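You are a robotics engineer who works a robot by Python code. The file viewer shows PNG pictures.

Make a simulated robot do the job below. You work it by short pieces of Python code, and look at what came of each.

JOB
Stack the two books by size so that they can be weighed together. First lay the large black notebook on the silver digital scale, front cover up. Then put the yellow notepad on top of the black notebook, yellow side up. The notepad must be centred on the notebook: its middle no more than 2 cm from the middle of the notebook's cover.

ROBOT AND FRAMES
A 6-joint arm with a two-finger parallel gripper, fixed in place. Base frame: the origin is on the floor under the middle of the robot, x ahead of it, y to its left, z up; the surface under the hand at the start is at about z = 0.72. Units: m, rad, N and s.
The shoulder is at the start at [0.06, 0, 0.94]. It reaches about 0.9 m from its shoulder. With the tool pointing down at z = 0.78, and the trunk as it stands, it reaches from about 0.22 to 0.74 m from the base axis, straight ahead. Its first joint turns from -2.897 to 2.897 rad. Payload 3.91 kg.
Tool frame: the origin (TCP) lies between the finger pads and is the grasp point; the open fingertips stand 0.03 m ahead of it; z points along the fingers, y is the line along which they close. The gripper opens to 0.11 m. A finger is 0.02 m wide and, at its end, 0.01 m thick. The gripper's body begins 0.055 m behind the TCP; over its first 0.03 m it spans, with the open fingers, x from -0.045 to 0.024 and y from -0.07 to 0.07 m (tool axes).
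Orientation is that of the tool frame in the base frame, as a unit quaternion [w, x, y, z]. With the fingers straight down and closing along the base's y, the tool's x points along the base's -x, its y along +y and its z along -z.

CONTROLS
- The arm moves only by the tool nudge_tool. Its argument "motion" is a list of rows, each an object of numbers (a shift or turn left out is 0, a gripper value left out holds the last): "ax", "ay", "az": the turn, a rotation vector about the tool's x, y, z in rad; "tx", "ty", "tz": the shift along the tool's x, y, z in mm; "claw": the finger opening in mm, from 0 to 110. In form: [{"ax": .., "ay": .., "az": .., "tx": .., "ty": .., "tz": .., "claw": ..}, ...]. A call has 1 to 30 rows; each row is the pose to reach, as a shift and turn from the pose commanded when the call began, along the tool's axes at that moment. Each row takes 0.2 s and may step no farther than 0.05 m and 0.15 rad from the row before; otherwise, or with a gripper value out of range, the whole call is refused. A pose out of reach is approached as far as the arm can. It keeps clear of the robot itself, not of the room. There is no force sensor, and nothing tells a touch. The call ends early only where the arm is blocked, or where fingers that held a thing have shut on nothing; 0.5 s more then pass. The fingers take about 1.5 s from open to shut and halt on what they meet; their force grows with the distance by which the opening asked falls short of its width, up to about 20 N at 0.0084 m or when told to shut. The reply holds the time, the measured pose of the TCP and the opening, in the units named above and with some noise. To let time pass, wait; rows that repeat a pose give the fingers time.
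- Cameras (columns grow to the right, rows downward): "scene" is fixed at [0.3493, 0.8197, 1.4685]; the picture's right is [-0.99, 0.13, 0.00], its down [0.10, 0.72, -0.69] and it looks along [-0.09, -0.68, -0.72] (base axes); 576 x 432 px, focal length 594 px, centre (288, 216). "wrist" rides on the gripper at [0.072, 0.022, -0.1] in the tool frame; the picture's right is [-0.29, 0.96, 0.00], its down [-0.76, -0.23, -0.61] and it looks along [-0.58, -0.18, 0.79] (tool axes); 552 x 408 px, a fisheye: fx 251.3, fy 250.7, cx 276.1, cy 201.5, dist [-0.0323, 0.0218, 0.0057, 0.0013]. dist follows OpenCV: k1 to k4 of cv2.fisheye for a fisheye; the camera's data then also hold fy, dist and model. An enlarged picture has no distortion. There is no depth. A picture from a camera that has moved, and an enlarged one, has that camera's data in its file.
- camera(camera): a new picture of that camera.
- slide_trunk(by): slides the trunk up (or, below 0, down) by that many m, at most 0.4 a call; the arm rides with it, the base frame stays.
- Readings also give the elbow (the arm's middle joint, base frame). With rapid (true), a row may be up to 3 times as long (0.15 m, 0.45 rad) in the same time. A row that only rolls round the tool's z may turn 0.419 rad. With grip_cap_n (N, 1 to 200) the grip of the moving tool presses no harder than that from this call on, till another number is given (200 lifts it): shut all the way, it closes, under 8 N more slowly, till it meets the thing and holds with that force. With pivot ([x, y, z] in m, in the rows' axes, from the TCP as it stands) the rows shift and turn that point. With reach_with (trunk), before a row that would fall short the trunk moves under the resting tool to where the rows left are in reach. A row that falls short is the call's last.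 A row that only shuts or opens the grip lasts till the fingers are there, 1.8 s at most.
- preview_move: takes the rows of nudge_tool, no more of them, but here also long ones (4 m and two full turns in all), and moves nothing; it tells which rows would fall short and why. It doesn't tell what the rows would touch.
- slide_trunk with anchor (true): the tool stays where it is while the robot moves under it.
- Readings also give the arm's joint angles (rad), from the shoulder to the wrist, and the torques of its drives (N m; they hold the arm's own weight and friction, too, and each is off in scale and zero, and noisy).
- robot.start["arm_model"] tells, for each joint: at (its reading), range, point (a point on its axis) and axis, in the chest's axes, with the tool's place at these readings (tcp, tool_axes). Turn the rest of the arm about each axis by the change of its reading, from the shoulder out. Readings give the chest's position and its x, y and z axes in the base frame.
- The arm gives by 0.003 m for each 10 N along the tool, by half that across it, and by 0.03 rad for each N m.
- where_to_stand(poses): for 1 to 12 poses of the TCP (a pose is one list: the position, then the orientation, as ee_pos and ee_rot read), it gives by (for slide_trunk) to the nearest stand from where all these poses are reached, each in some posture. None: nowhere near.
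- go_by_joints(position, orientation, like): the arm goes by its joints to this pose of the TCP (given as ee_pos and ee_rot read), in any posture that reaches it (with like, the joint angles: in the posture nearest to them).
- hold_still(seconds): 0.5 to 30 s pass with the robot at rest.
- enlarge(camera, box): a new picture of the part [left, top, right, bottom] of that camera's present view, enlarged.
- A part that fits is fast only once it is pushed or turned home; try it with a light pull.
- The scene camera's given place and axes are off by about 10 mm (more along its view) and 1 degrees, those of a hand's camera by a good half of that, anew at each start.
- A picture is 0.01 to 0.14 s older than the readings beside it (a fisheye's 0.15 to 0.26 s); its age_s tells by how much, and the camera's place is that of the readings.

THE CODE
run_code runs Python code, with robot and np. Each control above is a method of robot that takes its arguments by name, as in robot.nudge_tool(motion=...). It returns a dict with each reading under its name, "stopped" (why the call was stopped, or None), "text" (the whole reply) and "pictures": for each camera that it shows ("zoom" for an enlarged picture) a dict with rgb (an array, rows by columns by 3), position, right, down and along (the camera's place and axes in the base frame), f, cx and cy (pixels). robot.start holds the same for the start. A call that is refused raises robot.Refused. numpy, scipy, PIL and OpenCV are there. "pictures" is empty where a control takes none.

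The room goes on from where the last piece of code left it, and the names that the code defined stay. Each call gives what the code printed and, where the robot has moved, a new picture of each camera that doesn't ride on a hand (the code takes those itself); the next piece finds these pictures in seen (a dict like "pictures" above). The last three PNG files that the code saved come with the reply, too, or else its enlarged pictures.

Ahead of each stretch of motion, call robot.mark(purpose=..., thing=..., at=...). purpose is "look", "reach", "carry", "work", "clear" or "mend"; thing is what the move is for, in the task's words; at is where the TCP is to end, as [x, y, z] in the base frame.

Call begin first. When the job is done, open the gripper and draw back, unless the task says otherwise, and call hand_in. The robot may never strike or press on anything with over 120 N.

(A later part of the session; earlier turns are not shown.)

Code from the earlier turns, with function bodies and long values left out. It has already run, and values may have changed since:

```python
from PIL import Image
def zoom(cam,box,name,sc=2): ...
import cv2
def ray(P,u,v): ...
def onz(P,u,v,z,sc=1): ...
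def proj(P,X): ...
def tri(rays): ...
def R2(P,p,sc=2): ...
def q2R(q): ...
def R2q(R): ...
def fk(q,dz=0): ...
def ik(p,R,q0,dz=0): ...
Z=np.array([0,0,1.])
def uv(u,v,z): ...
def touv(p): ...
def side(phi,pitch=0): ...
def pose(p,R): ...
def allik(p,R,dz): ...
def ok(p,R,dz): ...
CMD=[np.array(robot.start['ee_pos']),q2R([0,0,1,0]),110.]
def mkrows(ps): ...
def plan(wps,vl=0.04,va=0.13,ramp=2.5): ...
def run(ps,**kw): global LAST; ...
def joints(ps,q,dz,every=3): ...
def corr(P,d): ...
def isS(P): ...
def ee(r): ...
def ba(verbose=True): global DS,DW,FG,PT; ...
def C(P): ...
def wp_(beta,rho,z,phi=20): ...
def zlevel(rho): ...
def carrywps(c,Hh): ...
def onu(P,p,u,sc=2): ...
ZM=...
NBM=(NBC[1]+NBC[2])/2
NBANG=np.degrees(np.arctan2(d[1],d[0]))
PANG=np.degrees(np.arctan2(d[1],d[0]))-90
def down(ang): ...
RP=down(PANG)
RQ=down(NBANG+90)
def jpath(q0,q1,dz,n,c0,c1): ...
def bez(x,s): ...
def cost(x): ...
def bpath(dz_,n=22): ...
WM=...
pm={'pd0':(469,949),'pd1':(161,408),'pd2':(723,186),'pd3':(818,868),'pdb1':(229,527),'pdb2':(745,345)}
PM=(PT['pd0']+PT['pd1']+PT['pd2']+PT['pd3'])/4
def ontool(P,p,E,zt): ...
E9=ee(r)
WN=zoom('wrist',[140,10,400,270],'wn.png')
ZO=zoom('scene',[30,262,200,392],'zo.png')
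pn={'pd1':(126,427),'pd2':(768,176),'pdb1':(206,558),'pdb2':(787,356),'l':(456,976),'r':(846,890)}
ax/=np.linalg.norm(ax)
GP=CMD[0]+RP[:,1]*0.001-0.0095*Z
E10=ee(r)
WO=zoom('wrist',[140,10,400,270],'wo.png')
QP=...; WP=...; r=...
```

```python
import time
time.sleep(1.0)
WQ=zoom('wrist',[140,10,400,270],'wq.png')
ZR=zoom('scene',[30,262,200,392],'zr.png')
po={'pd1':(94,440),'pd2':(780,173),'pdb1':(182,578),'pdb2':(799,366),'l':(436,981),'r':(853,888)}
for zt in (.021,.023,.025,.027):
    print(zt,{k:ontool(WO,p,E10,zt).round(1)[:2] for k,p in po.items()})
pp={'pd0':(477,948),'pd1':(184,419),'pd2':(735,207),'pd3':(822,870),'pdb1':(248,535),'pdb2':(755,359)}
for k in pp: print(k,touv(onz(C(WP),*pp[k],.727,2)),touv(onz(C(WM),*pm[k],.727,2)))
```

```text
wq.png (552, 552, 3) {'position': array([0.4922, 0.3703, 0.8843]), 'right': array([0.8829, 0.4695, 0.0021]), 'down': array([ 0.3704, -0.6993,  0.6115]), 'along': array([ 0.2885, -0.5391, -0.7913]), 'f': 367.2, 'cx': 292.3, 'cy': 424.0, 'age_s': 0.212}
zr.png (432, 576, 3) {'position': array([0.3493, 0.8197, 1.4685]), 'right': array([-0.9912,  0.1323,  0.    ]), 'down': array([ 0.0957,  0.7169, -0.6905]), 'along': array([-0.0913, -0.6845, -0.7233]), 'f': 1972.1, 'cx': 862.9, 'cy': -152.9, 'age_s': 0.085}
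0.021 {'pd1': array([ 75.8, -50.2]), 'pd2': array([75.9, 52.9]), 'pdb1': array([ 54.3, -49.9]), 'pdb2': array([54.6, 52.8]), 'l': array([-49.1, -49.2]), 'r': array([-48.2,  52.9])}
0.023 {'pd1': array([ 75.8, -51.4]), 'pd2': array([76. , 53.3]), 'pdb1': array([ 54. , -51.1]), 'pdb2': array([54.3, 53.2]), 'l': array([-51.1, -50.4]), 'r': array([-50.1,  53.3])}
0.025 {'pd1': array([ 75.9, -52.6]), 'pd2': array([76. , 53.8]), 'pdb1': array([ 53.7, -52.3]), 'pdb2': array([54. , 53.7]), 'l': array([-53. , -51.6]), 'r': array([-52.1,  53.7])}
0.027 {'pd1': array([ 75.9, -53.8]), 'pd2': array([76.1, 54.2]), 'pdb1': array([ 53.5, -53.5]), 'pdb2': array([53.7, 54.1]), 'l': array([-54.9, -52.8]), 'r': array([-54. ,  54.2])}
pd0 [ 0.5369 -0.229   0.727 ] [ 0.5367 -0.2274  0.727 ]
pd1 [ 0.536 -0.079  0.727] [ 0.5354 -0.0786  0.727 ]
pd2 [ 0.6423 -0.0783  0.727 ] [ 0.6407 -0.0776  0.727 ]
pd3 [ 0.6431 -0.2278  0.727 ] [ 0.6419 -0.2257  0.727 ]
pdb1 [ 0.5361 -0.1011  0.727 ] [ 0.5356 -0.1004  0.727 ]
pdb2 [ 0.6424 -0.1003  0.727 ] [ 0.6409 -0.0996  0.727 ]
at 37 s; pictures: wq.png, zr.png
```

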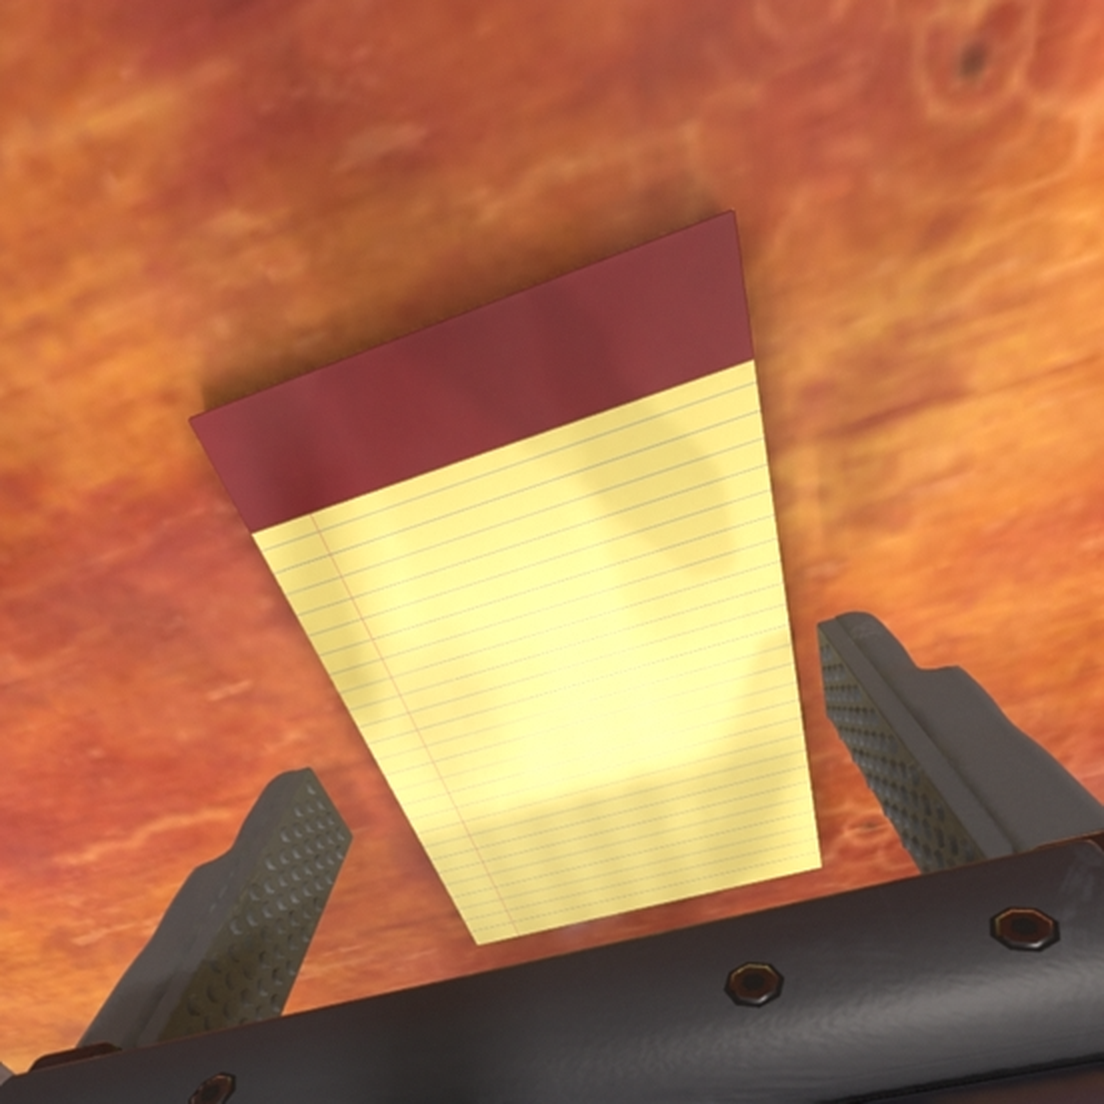

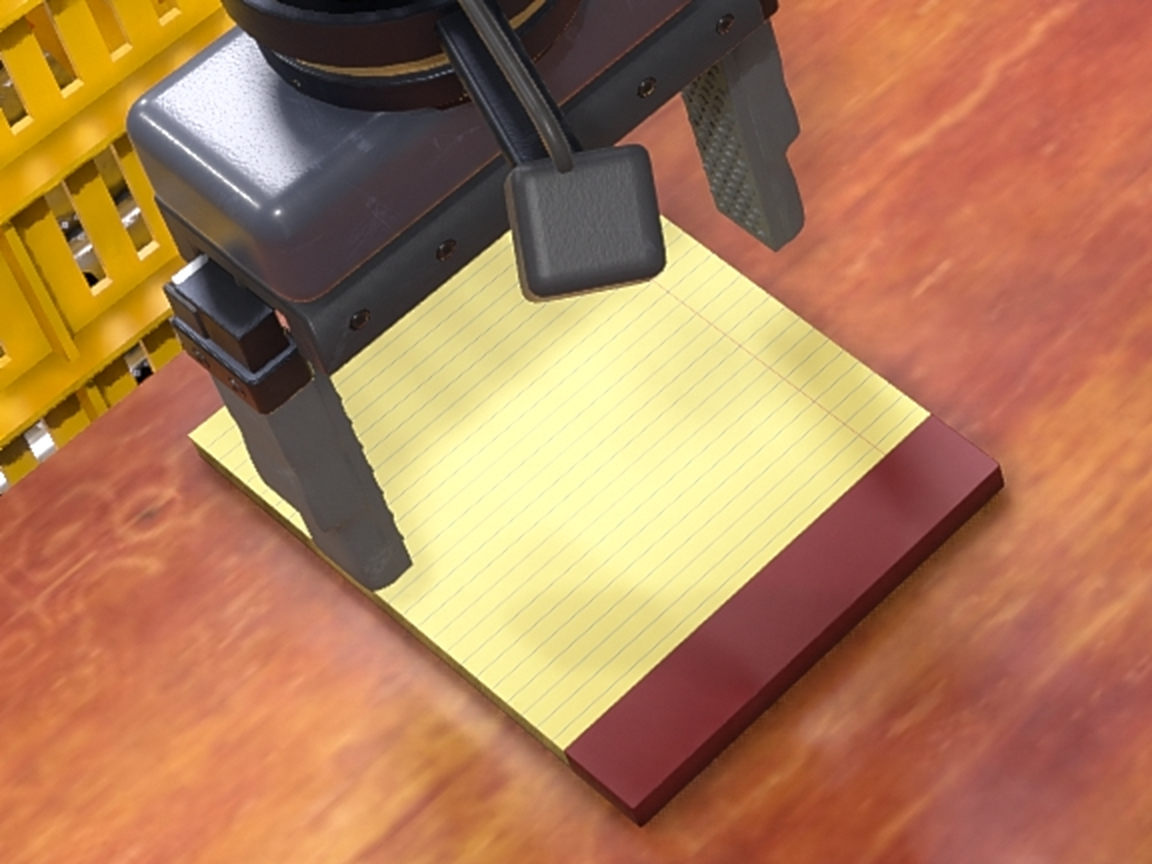

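```python
GP2=GP-0.0006*Z
robot.mark(purpose='mend',thing='yellow notepad',at=[float(x) for x in GP2])
CMD[2]=110
r=run(plan([(GP2+0.0105*Z,RP,110)],vl=0.012,ramp=1.5));E12=ee(r)
WR=zoom('wrist',[140,10,400,270],'wr.png')
def pad_edges(P,E,zt):
    im=P['rgb'].astype(int);m=((im[...,1]>0.85*im[...,0])&(im[...,1]>140)&(im[...,2]<0.85*im[...,1])).astype(np.uint8)
    m=cv2.morphologyEx(m,cv2.MORPH_CLOSE,np.ones((5,5),np.uint8))
    n,lab=cv2.connectedComponents(m);m=lab==lab[340,290];L=[];Rr=[]
    for row in range(310,430,10):
        c=np.where(m[row])[0]
        L.append(ontool(P,(2*c[0],2*row+1),E,zt)[1]);Rr.append(ontool(P,(2*c[-1]+2,2*row+1),E,zt)[1])
    return np.median(L),np.median(Rr)
print('before',pad_edges(WN,E9,.0325),pad_edges(WO,E10,.0235))
zs_=np.linspace(.025,.04,16);ed=np.array([pad_edges(WR,E12,z) for z in zs_]);zt=np.interp(104.5,ed[:,1]-ed[:,0],zs_);l,rr=pad_edges(WR,E12,zt);print(zt,l,rr)
if r['gripper_width']>0.1093 and l>-54 and rr<54.6:
    r=run(plan([(GP2,RP,110)],vl=0.005,ramp=1)+[(GP2,RP,0),(GP2,RP,0)]);E13=ee(r)
    WS=zoom('wrist',[140,10,400,270],'ws.png')
    ZS=zoom('scene',[30,262,200,392],'zs.png')
    print([(z,pad_edges(WS,E13,z)) for z in (.021,.023,.025)])
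```

```text
time: 38.5
ee_pos: [0.5294, 0.3034, 0.7574]
ee_rot: [0.002, 0.384, 0.923, -0.002]
gripper_width: 0.1101
joint angles: [-0.578, 0.74, 0.0, 0.887, -0.005, 1.515, 1.365]
joint torques: [0.71, -18.5, 0.32, -7.09, 0.02, -0.06, -0.02]
elbow: [0.2482, 0.1218, 1.0107]
joints allow a turn about the tool's z of: [1.571, -4.363]
trunk travel left (down, up): [-0.165, 0.425]
chest position: [0.0001, 0.002, 0.724]
chest axes: [[1.0, 0.0, -0.0008], [0.0, 1.0, -0.0012], [0.0008, 0.0012, 1.0]]
stopped None err mm [ 1.8832 -0.2994 -2.8   ] rot [ 0.0022 -0.0052 -0.0002]
wr.png (552, 552, 3) {'position': array([0.4924, 0.3706, 0.8581]), 'right': array([ 0.8822,  0.471 , -0.0011]), 'down': array([ 0.3728, -0.6969,  0.6127]), 'along': array([ 0.2878, -0.5409, -0.7903]), 'f': 367.2, 'cx': 292.3, 'cy': 424.0, 'age_s': 0.211}
before (np.float64(-51.194559372317386), np.float64(53.83422764826716)) (np.float64(-51.25090599488334), np.float64(53.39732295554981))
0.029018618024257096 -52.46287047692944 52.037129523070575
time: 40.2
ee_pos: [0.528, 0.3042, 0.7512]
ee_rot: [0.001, 0.383, 0.924, 0.001]
gripper_width: 0.1044
joint angles: [-0.574, 0.742, 0.0, 0.909, 0.002, 1.485, 1.36]
joint torques: [-0.13, -17.25, -0.02, -6.27, 0.18, 0.44, -0.01]
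elbow: [0.2457, 0.1193, 1.0136]
joints allow a turn about the tool's z of: [1.571, -4.363]
trunk travel left (down, up): [-0.165, 0.425]
chest position: [0.0, 0.0019, 0.7241]
chest axes: [[1.0, 0.0, -0.0007], [0.0, 1.0, -0.0011], [0.0007, 0.0011, 1.0]]
stopped None err mm [0.4832 0.5006 1.5   ] rot [-0.0026 -0.0011 -0.0028]
ws.png (552, 552, 3) {'position': array([0.4917, 0.3701, 0.851 ]), 'right': array([0.8822, 0.4709, 0.0024]), 'down': array([ 0.3728, -0.7015,  0.6074]), 'along': array([ 0.2877, -0.535 , -0.7944]), 'f': 367.2, 'cx': 292.3, 'cy': 424.0, 'age_s': 0.232}
zs.png (432, 576, 3) {'position': array([0.3493, 0.8197, 1.4685]), 'right': array([-0.9912,  0.1323,  0.    ]), 'down': array([ 0.0957,  0.7169, -0.6905]), 'along': array([-0.0913, -0.6845, -0.7233]), 'f': 1972.1, 'cx': 862.9, 'cy': -152.9, 'age_s': 0.105}
[(0.021, (np.float64(-51.907054594784825), np.float64(51.55698910434735))), (0.023, (np.float64(-53.137398418161496), np.float64(51.977382849704846))), (0.025, (np.float64(-54.367742241538146), np.float64(52.39777659506233)))]
at 40 s; pictures: scene, wr.png, ws.png, zs.png
```

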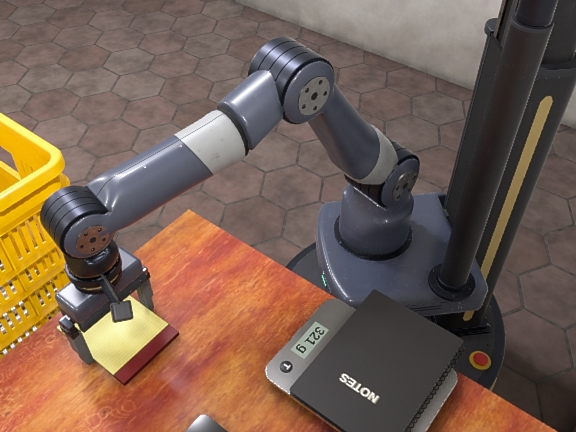

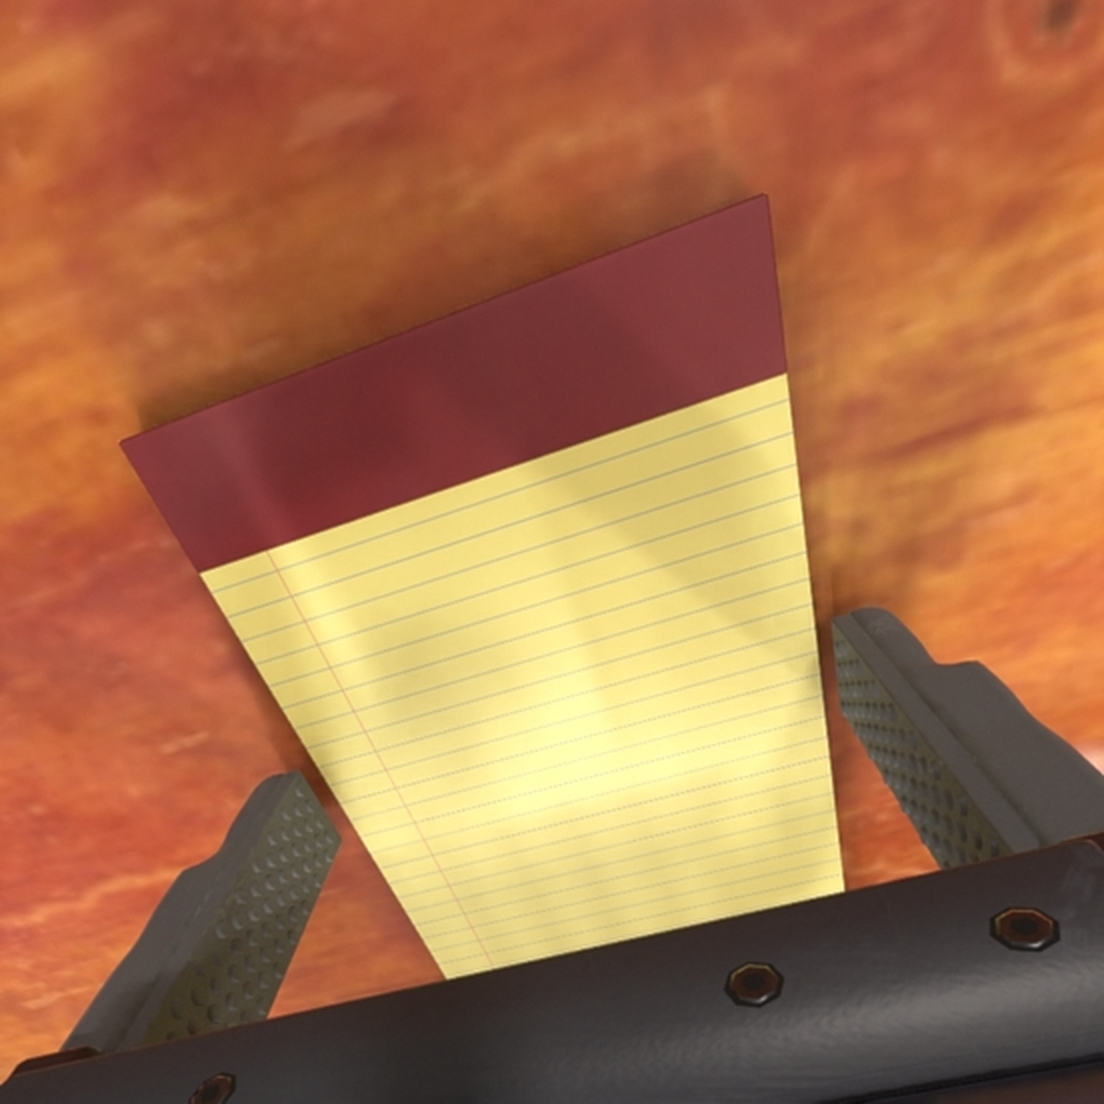

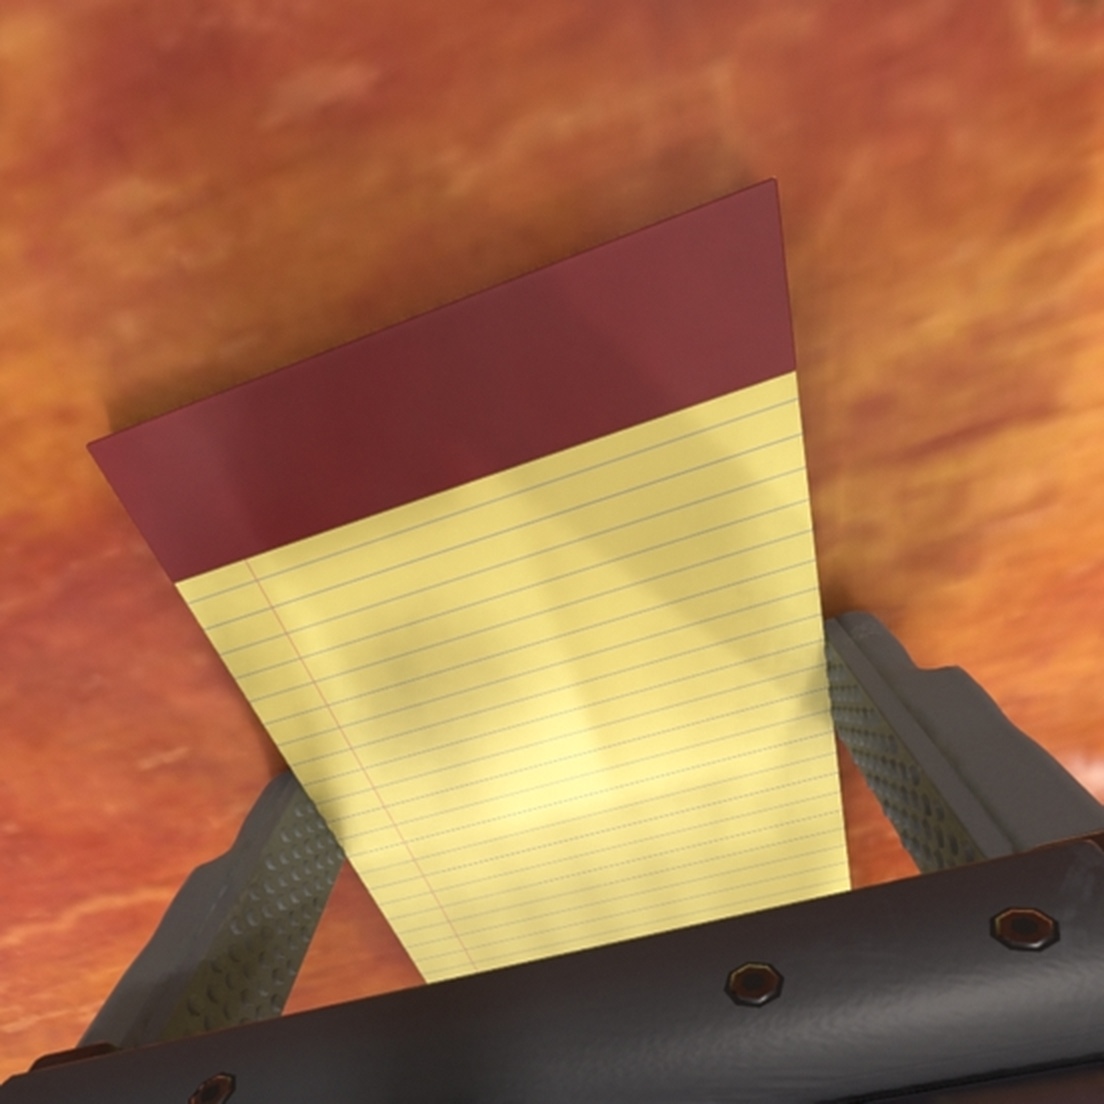

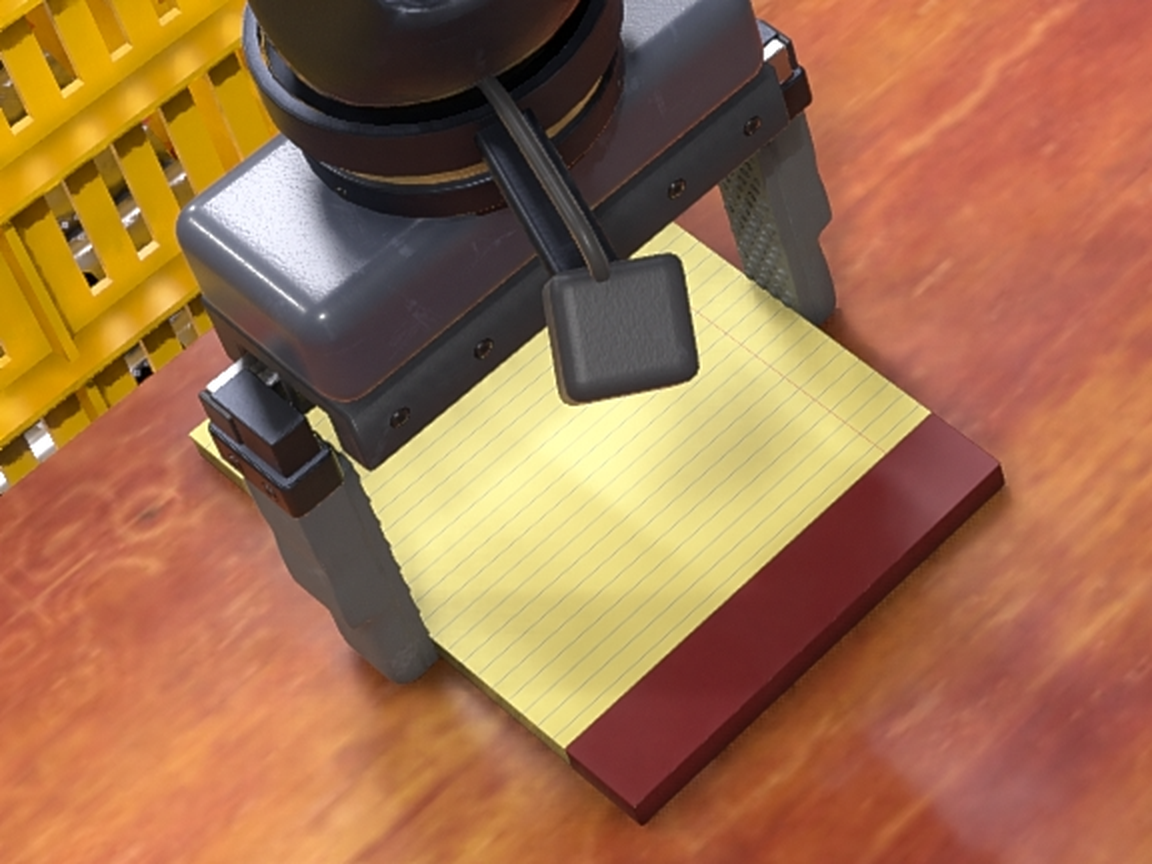

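```python
robot.mark(purpose='carry',thing='yellow notepad',at=[float(x) for x in QP])
r=run(plan([(GP2+0.015*Z,RP,0)],vl=0.006,ramp=1.5));E14=ee(r)
WT=zoom('wrist',[140,10,400,270],'wt.png')
ZT=zoom('scene',[30,262,200,392],'zt.png')
print([(z,pad_edges(WT,E14,z)) for z in (.021,.023,.025)])
```

```text
time: 41.6
ee_pos: [0.5284, 0.3038, 0.7619]
ee_rot: [0.001, 0.383, 0.924, 0.0]
gripper_width: 0.1044
joint angles: [-0.574, 0.735, 0.0, 0.881, 0.0, 1.522, 1.36]
joint torques: [0.08, -19.69, 0.21, -7.38, 0.04, -0.01, 0.02]
elbow: [0.2462, 0.1203, 1.0151]
joints allow a turn about the tool's z of: [1.571, -4.363]
trunk travel left (down, up): [-0.165, 0.425]
chest position: [0.0001, 0.002, 0.724]
chest axes: [[1.0, 0.0, -0.0008], [0.0, 1.0, -0.0012], [0.0008, 0.0012, 1.0]]
stopped None err mm [ 0.8832  0.1006 -2.8   ] rot [-0.0008 -0.0018 -0.0028]
wt.png (552, 552, 3) {'position': array([0.4927, 0.3684, 0.8631]), 'right': array([0.8826, 0.4701, 0.0028]), 'down': array([ 0.3716, -0.7013,  0.6084]), 'along': array([ 0.2879, -0.5359, -0.7936]), 'f': 367.2, 'cx': 292.3, 'cy': 424.0, 'age_s': 0.218}
zt.png (432, 576, 3) {'position': array([0.3493, 0.8197, 1.4685]), 'right': array([-0.9912,  0.1323,  0.    ]), 'down': array([ 0.0957,  0.7169, -0.6905]), 'along': array([-0.0913, -0.6845, -0.7233]), 'f': 1972.1, 'cx': 862.9, 'cy': -152.9, 'age_s': 0.091}
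[(0.021, (np.float64(-53.1681838675953), np.float64(51.412122971355174))), (0.023, (np.float64(-54.393047043834756), np.float64(51.83608382450647))), (0.025, (np.float64(-55.61791022007422), np.float64(52.26004467765776)))]
at 42 s; pictures: scene, wt.png, zt.png
```

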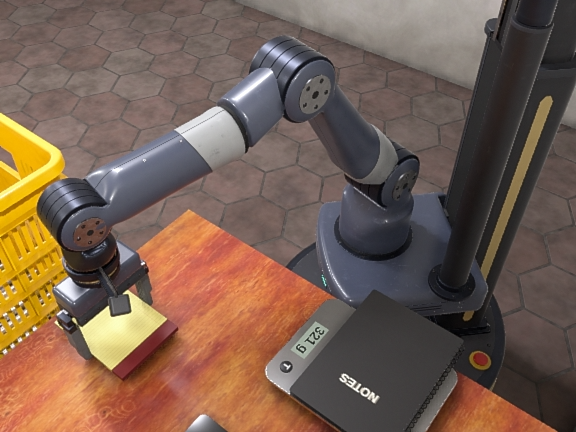

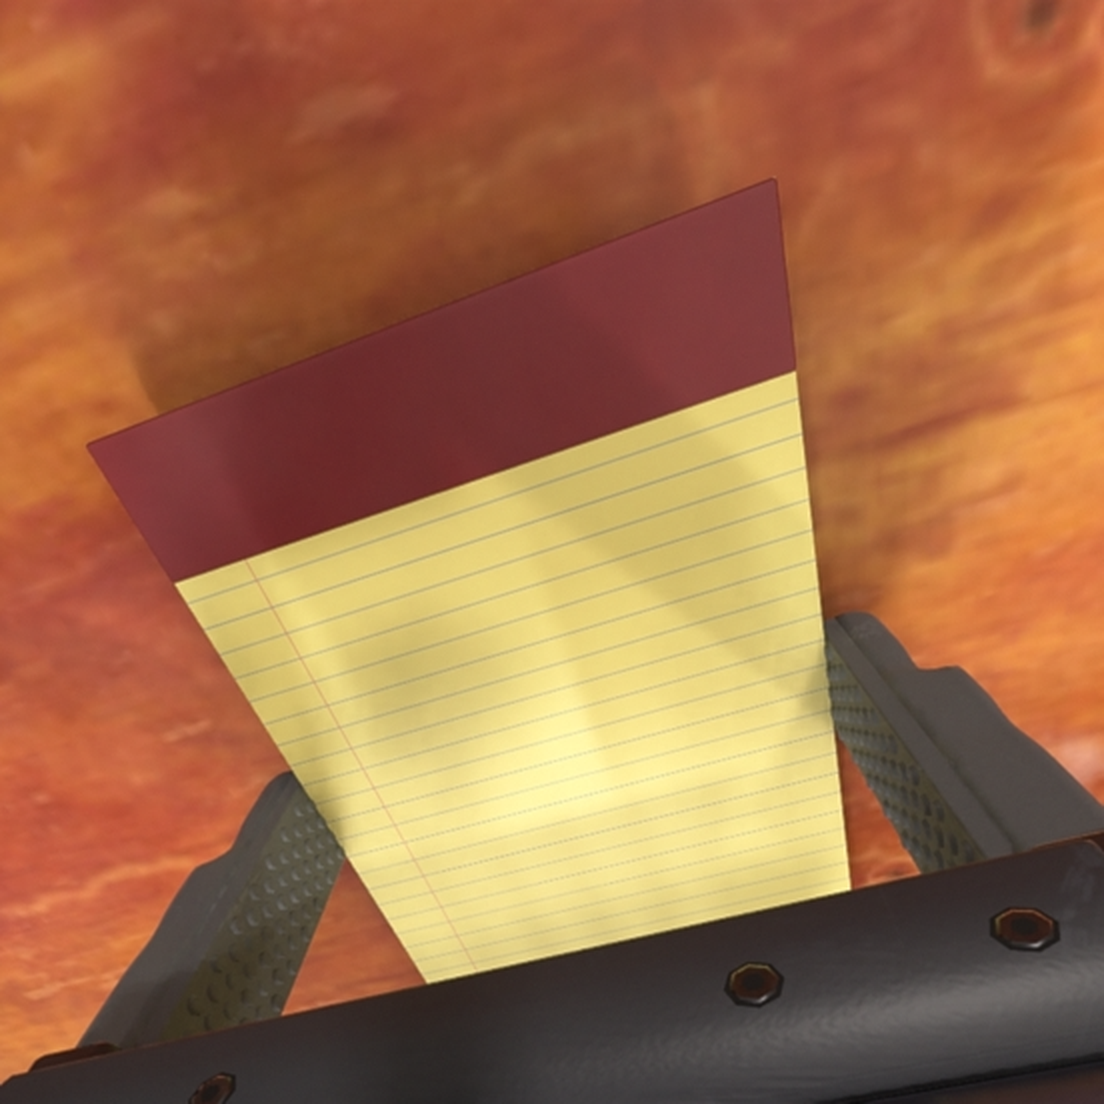

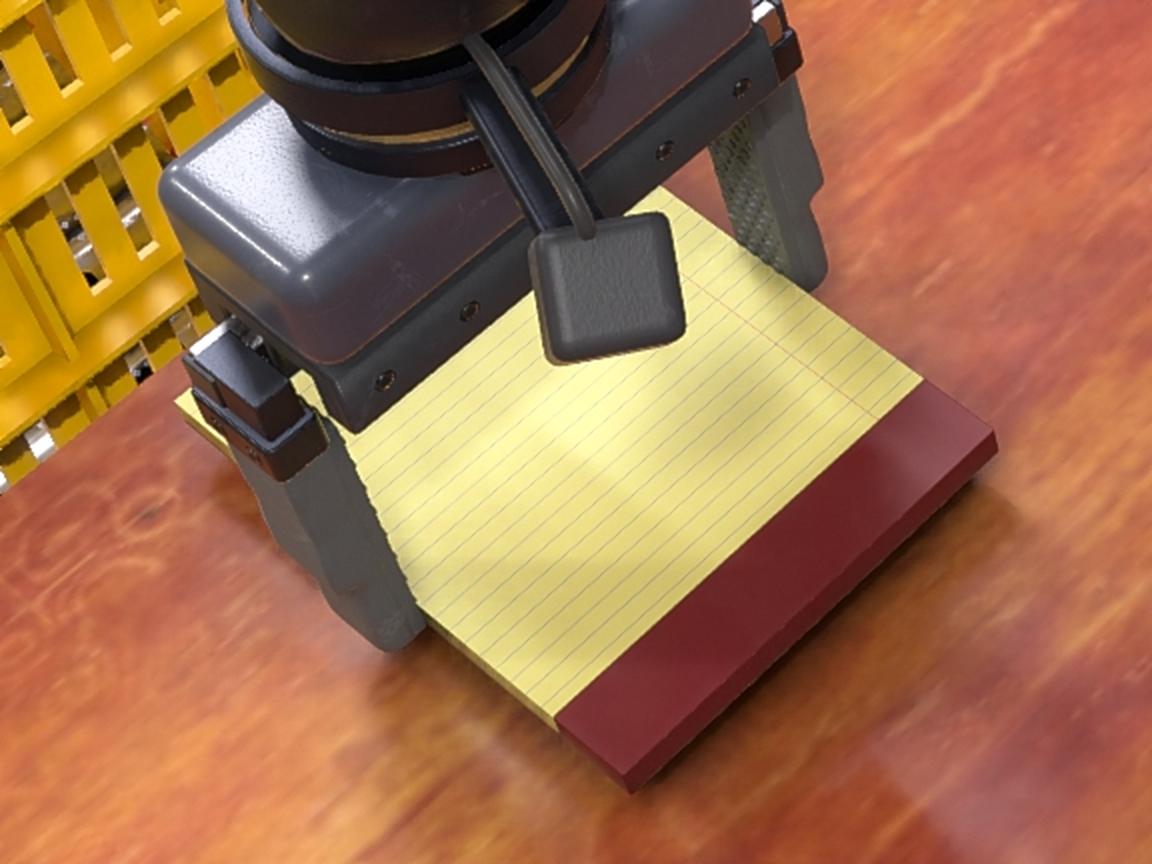

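```python
def mid(s,z):
    p=GP2+(QP-GP2)*s;p[2]=z;return p,down(PANG+(NBANG+90-PANG)*s),0
ps=plan([mid(0.1,0.792),mid(0.45,0.815),mid(0.88,0.812),(QP+0.012*Z,RQ,0)],vl=0.026,va=0.11,ramp=3.5)
pv=robot.preview_move(motion=mkrows(ps))['text'];print(len(ps),pv)
if 'every row' in pv:
    robot.mark(purpose='carry',thing='yellow notepad',at=[float(x) for x in QP])
    r=run(ps);E15=ee(r)
    W15=robot.camera(camera='wrist')['pictures']['wrist']
    Image.fromarray(W15['rgb']).resize((1104,816),Image.LANCZOS).save('w15.png')
    ZU=zoom('scene',[255,240,511,432],'zu.png')
```

```text
19 every row is in reach
time: 45.8
ee_pos: [0.1675, 0.4209, 0.7933]
ee_rot: [-0.001, -0.385, 0.923, -0.001]
gripper_width: 0.1044
joint angles: [-1.319, 0.372, 0.0, 1.335, 0.0, 1.436, 0.527]
joint torques: [0.42, -12.55, 0.23, -7.18, 0.08, 0.02, 0.02]
elbow: [0.0881, 0.1011, 1.0733]
joints allow a turn about the tool's z of: [2.443, -3.491]
trunk travel left (down, up): [-0.165, 0.425]
chest position: [0.0002, 0.0013, 0.7243]
chest axes: [[1.0, 0.0, 0.0], [0.0, 1.0, -0.0014], [0.0, 0.0014, 1.0]]
stopped None err mm [ 0.6286  0.2366 -0.2   ] rot [0.0011 0.0026 0.0004]
zu.png (432, 576, 3) {'position': array([0.3493, 0.8197, 1.4685]), 'right': array([-0.9912,  0.1323,  0.    ]), 'down': array([ 0.0957,  0.7169, -0.6905]), 'along': array([-0.0913, -0.6845, -0.7233]), 'f': 1335.3, 'cx': 74.2, 'cy': -54.0, 'age_s': 0.099}
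at 46 s; pictures: scene, w15.png, zu.png
```

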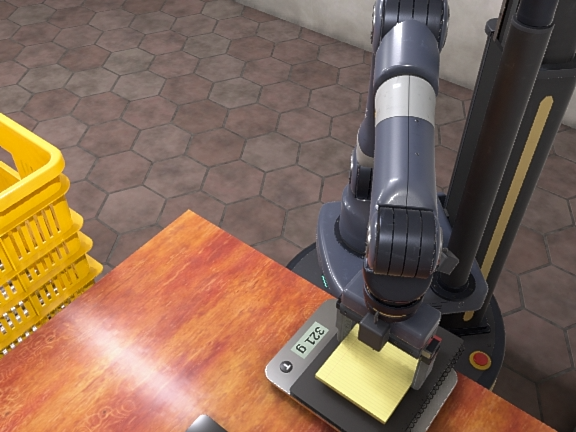

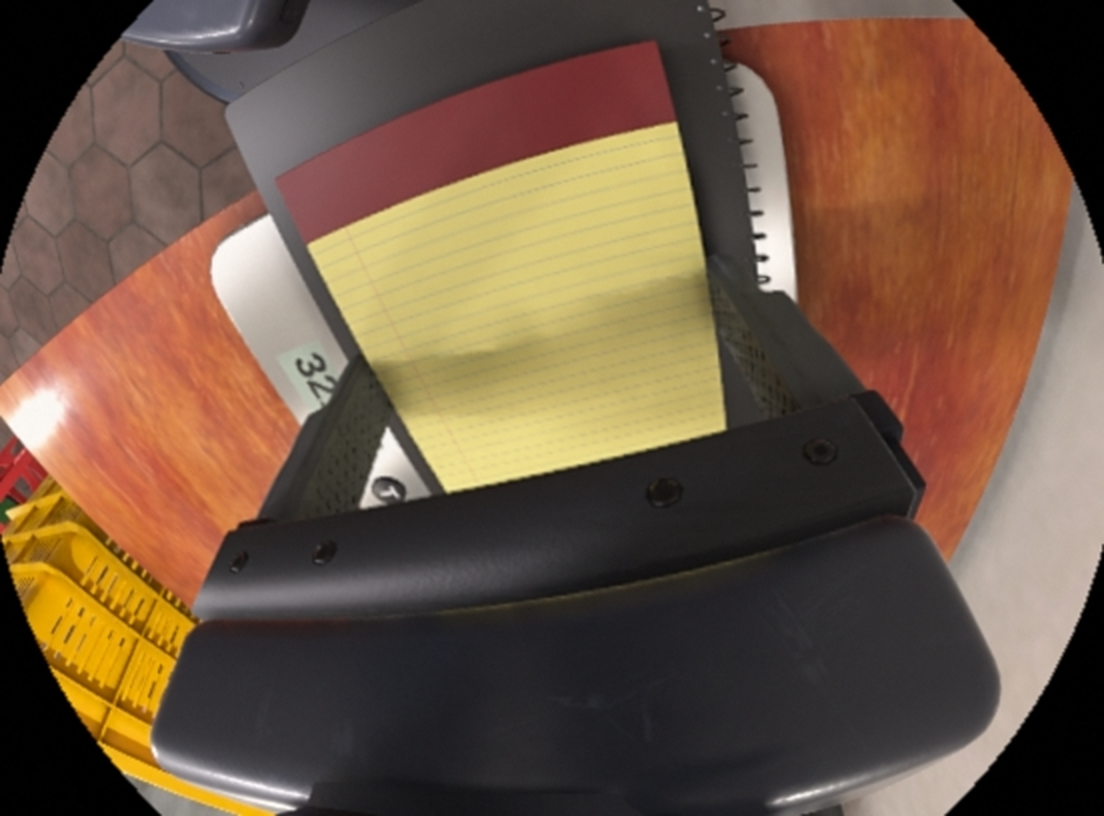

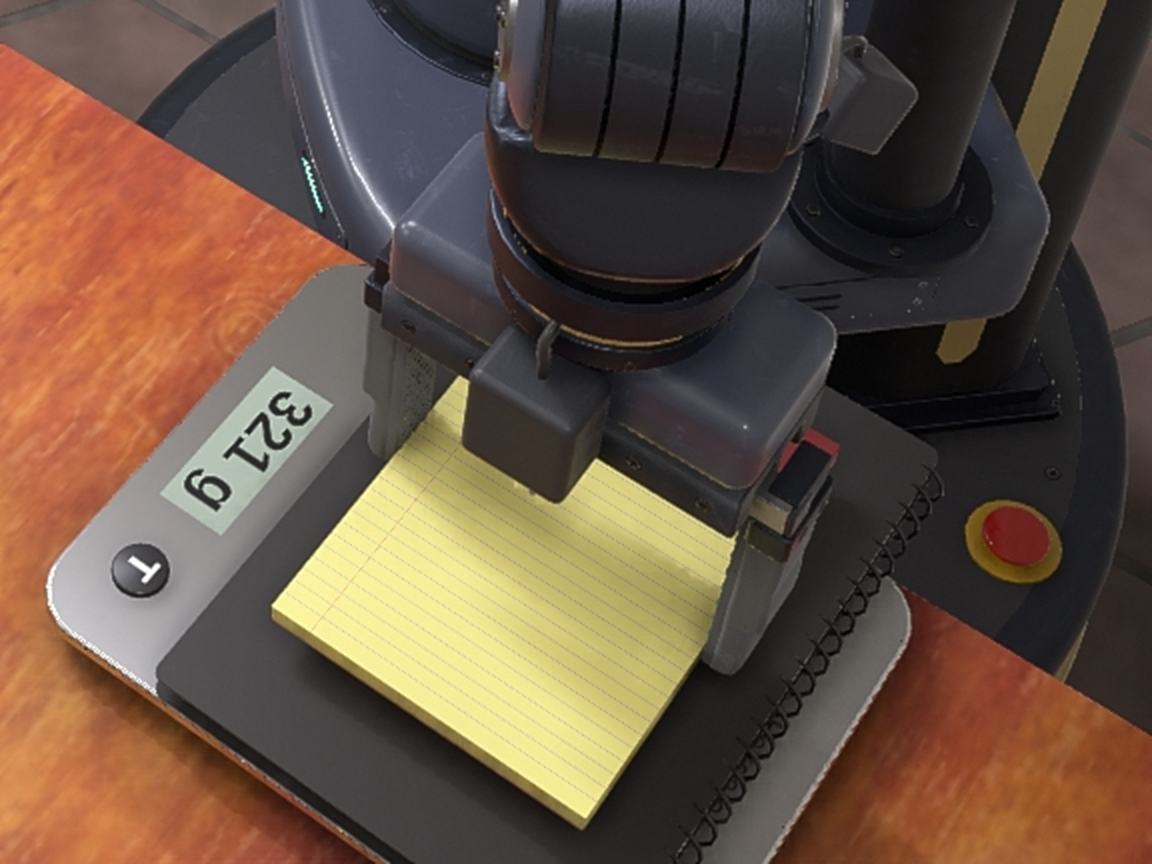

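```python
NBC=np.array([onz(C(ZM),*p,0.7505,2) for p in [(535,218),(152,680),(941,448)]]);NBM=(NBC[1]+NBC[2])/2
pc=np.array([onz(C(ZU),*p,E15[0][2]-0.0228,2) for p in [(272,607),(583,819),(838,444)]]);pmid=(pc[0]+pc[2])/2
print(touv(NBM),touv(pmid),np.linalg.norm(pc[0]-pc[1]),np.linalg.norm(pc[2]-pc[1]))
print('wrist nb corner',touv(onz(C(W15),224,108,.7505,2)),touv(NBC[0]))
if np.linalg.norm((pmid-NBM)[:2])<0.006:
    QP[:2]+=(NBM-pmid)[:2]*0.7;QP[2]=0.7815
    robot.mark(purpose='carry',thing='yellow notepad',at=[float(x) for x in QP])
    r=run(plan([(QP,RQ,0)],vl=0.005,ramp=1.5));E16=ee(r)
    ZV=zoom('scene',[255,240,511,432],'zv.png')
```

```text
[0.4116 0.1836 0.7505] [0.4122 0.182  0.7705] 0.104523942466001 0.14954370236630743
wrist nb corner [0.3095 0.1106 0.7505] [0.3073 0.1077 0.7505]
time: 46.8
ee_pos: [0.166, 0.4213, 0.781]
ee_rot: [0.001, -0.385, 0.923, 0.0]
gripper_width: 0.1044
joint angles: [-1.323, 0.38, 0.0, 1.36, 0.0, 1.4, 0.532]
joint torques: [0.54, -13.12, 0.2, -6.58, 0.09, 0.02, -0.03]
elbow: [0.0849, 0.1051, 1.0711]
joints allow a turn about the tool's z of: [2.443, -3.491]
trunk travel left (down, up): [-0.165, 0.425]
chest position: [0.0001, 0.0013, 0.7244]
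chest axes: [[1.0, 0.0, 0.0001], [0.0, 1.0, -0.0013], [-0.0001, 0.0013, 1.0]]
stopped None err mm [ 0.1752  0.1781 -0.5   ] rot [ 0.0008 -0.0018  0.0004]
zv.png (432, 576, 3) {'position': array([0.3493, 0.8197, 1.4685]), 'right': array([-0.9912,  0.1323,  0.    ]), 'down': array([ 0.0957,  0.7169, -0.6905]), 'along': array([-0.0913, -0.6845, -0.7233]), 'f': 1335.3, 'cx': 74.2, 'cy': -54.0, 'age_s': 0.085}
at 47 s; pictures: scene, zv.png
```

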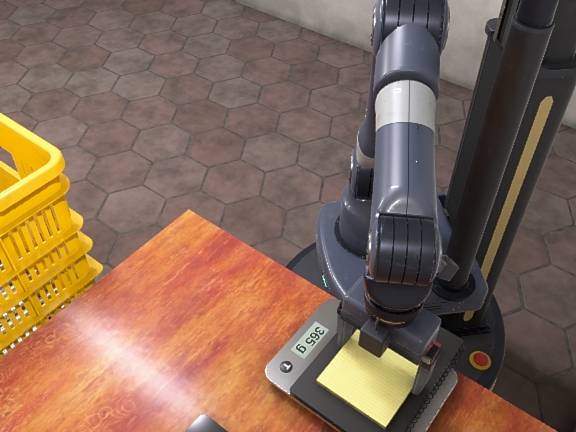

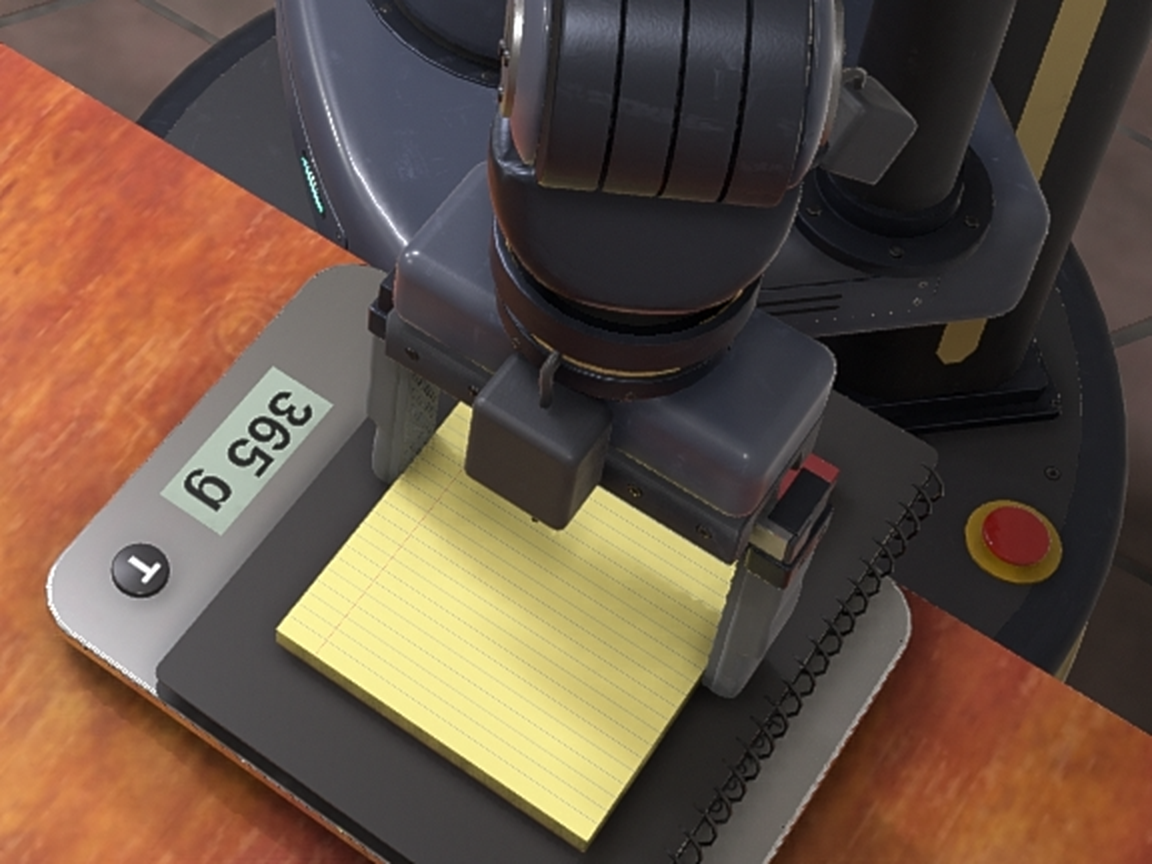

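```python
UP=QP+0.13*Z
robot.mark(purpose='clear',thing='yellow notepad',at=[float(x) for x in UP])
r=run([(QP,RQ,110)])
if r['gripper_width']>0.108:
    r=run(plan([(UP,RQ,110)],vl=0.028,ramp=3));E17=ee(r)
    time.sleep(0.5)
    W17=robot.camera(camera='wrist')['pictures']['wrist']
    Image.fromarray(W17['rgb']).resize((1104,816),Image.LANCZOS).save('w17.png')
    WX=zoom('wrist',[140,10,360,210],'wx.png')
    ZW=zoom('scene',[255,240,511,432],'zw.png')
```

```text
time: 47.4
ee_pos: [0.166, 0.421, 0.7806]
ee_rot: [0.0, -0.385, 0.923, -0.001]
gripper_width: 0.1101
joint angles: [-1.323, 0.38, 0.0, 1.361, 0.0, 1.4, 0.532]
joint torques: [0.03, -12.39, 0.11, -6.37, 0.07, 0.04, 0.03]
elbow: [0.0849, 0.1051, 1.0711]
joints allow a turn about the tool's z of: [2.443, -3.491]
trunk travel left (down, up): [-0.165, 0.425]
chest position: [0.0002, 0.0013, 0.7244]
chest axes: [[1.0, 0.0, 0.0001], [0.0, 1.0, -0.0013], [-0.0001, 0.0013, 1.0]]
stopped None err mm [ 0.1752 -0.1219 -0.9   ] rot [0.0018 0.0008 0.0004]
time: 49.5
ee_pos: [0.1654, 0.4216, 0.91]
ee_rot: [0.0, -0.385, 0.923, -0.001]
gripper_width: 0.1101
joint angles: [-1.326, 0.356, 0.0, 1.007, 0.0, 1.778, 0.534]
joint torques: [0.16, -12.85, 0.39, -6.5, 0.04, -0.05, -0.03]
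elbow: [0.0855, 0.097, 1.077]
joints allow a turn about the tool's z of: [2.443, -3.491]
trunk travel left (down, up): [-0.165, 0.425]
chest position: [0.0002, 0.0012, 0.7243]
chest axes: [[1.0, 0.0, 0.0001], [0.0, 1.0, -0.0013], [-0.0001, 0.0013, 1.0]]
stopped None err mm [-0.4248  0.4781 -1.5   ] rot [0.0018 0.0008 0.0004]
wx.png (552, 552, 3) {'position': array([0.0994, 0.3869, 1.0094]), 'right': array([-0.4768,  0.879 , -0.0012]), 'down': array([0.6986, 0.3797, 0.6064]), 'along': array([ 0.5334,  0.2883, -0.7951]), 'f': 443.4, 'cx': 353.0, 'cy': 516.4, 'age_s': 0.234}
zw.png (432, 576, 3) {'position': array([0.3493, 0.8197, 1.4685]), 'right': array([-0.9912,  0.1323,  0.    ]), 'down': array([ 0.0957,  0.7169, -0.6905]), 'along': array([-0.0913, -0.6845, -0.7233]), 'f': 1335.3, 'cx': 74.2, 'cy': -54.0, 'age_s': 0.107}
at 49 s; pictures: scene, w17.png, wx.png, zw.png
```

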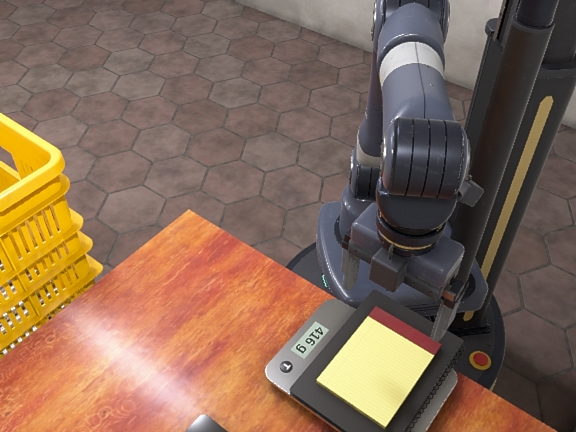

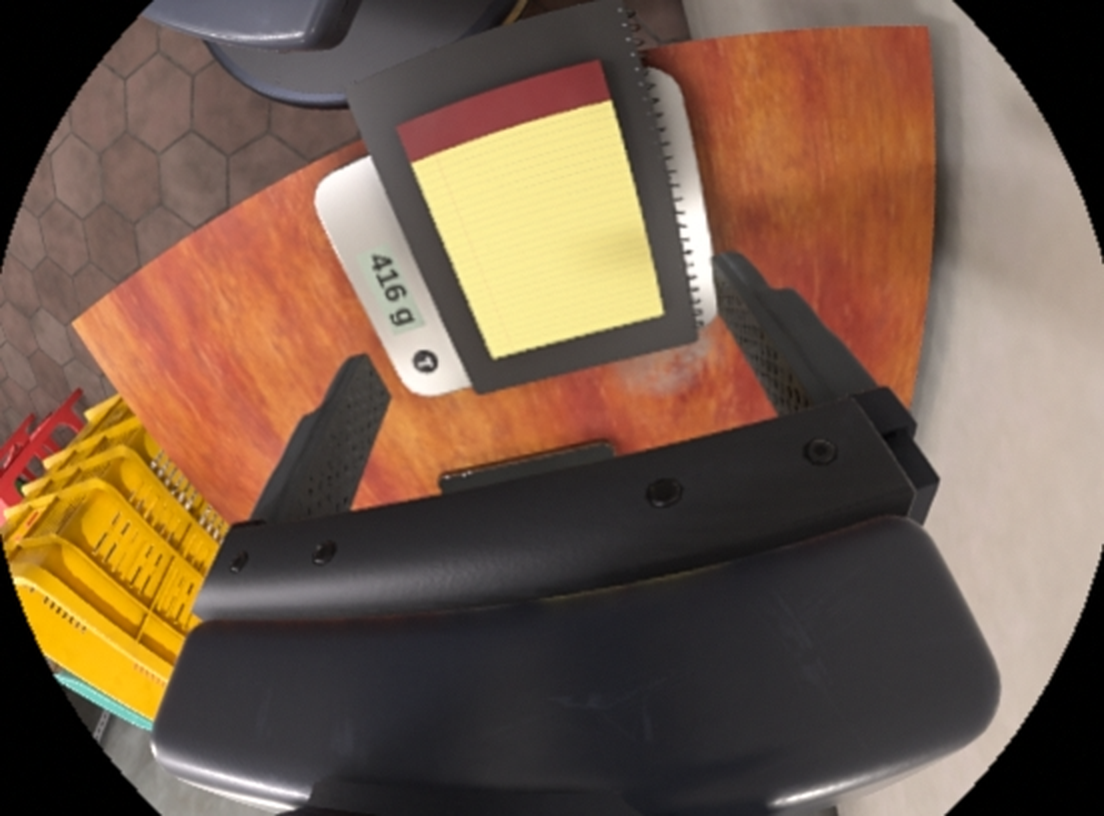

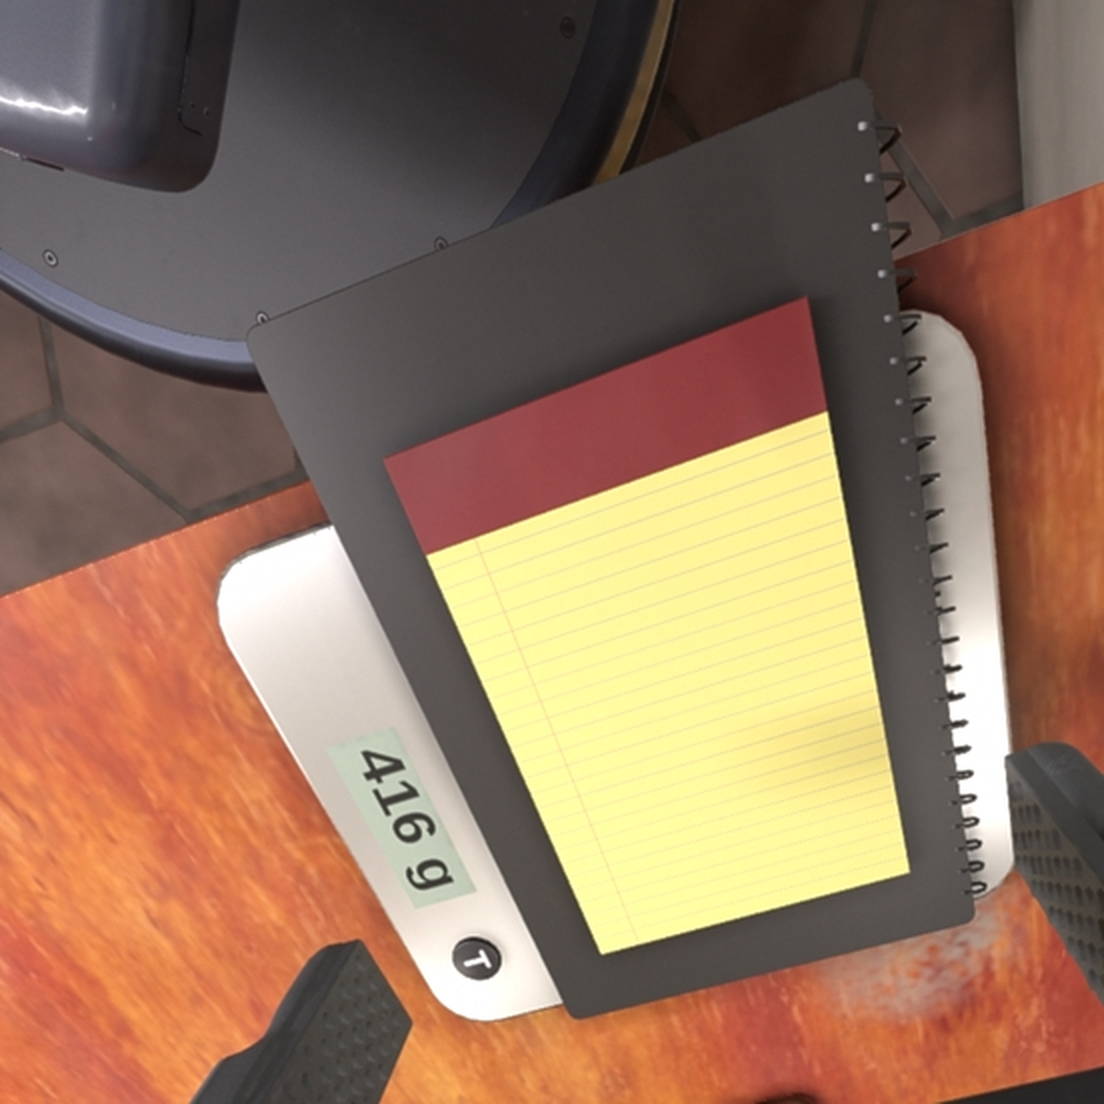

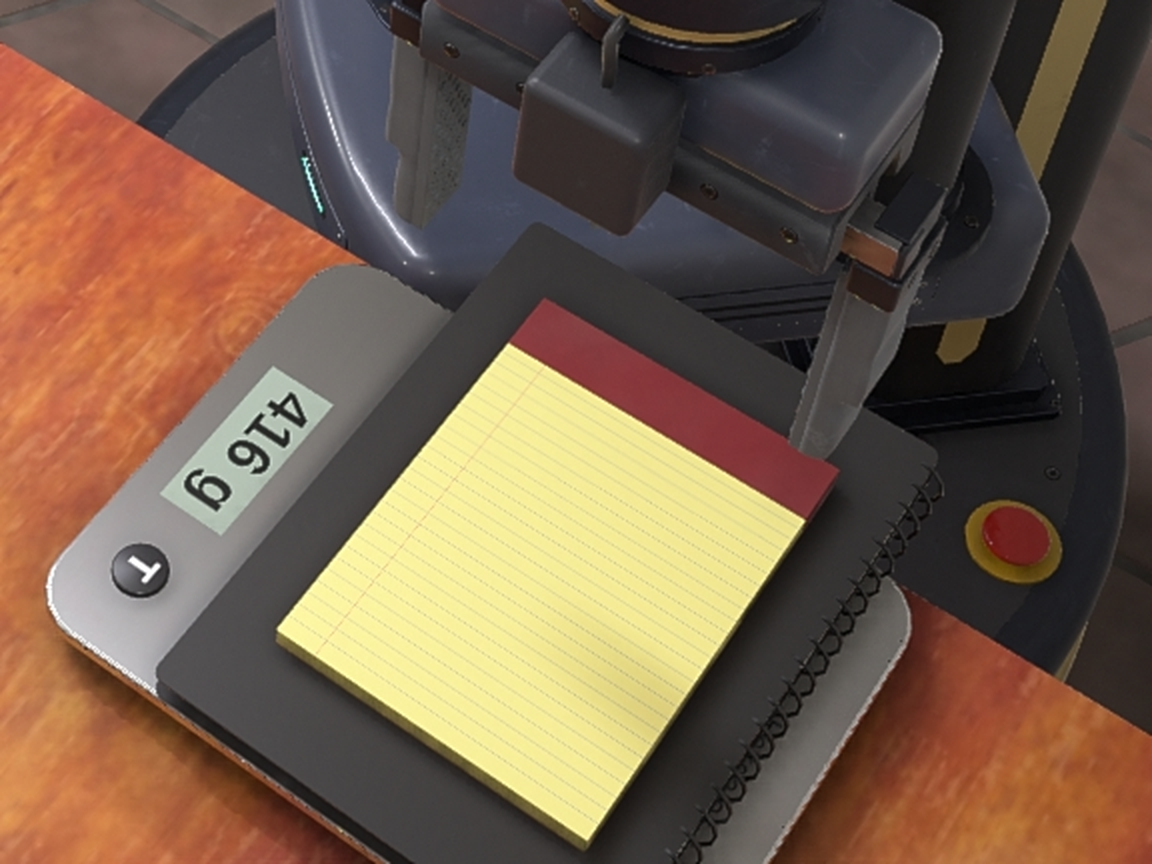

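```python
n=np.mean([onz(C(WX),*p,.7505,2) for p in [(243,329),(868,73),(976,920),(571,1022)]],0)
p_=np.mean([onz(C(WX),*p,.758,2) for p in [(384,460),(808,296),(910,872),(602,954)]],0)
print('wrist offset mm',(p_-n)[:2]*1000)
p_=np.mean([onz(C(ZW),*p,.758,2) for p in [(544,298),(838,469),(586,841),(276,631)]],0)
print('scene offset mm',(p_-NBM)[:2]*1000)
```

```text
wrist offset mm [0.1174 1.9114]
scene offset mm [-0.1853  0.345 ]
at 49 s; pictures: none, as the robot has not moved
```

Request:
hand_in()

```text
Handed in.
```

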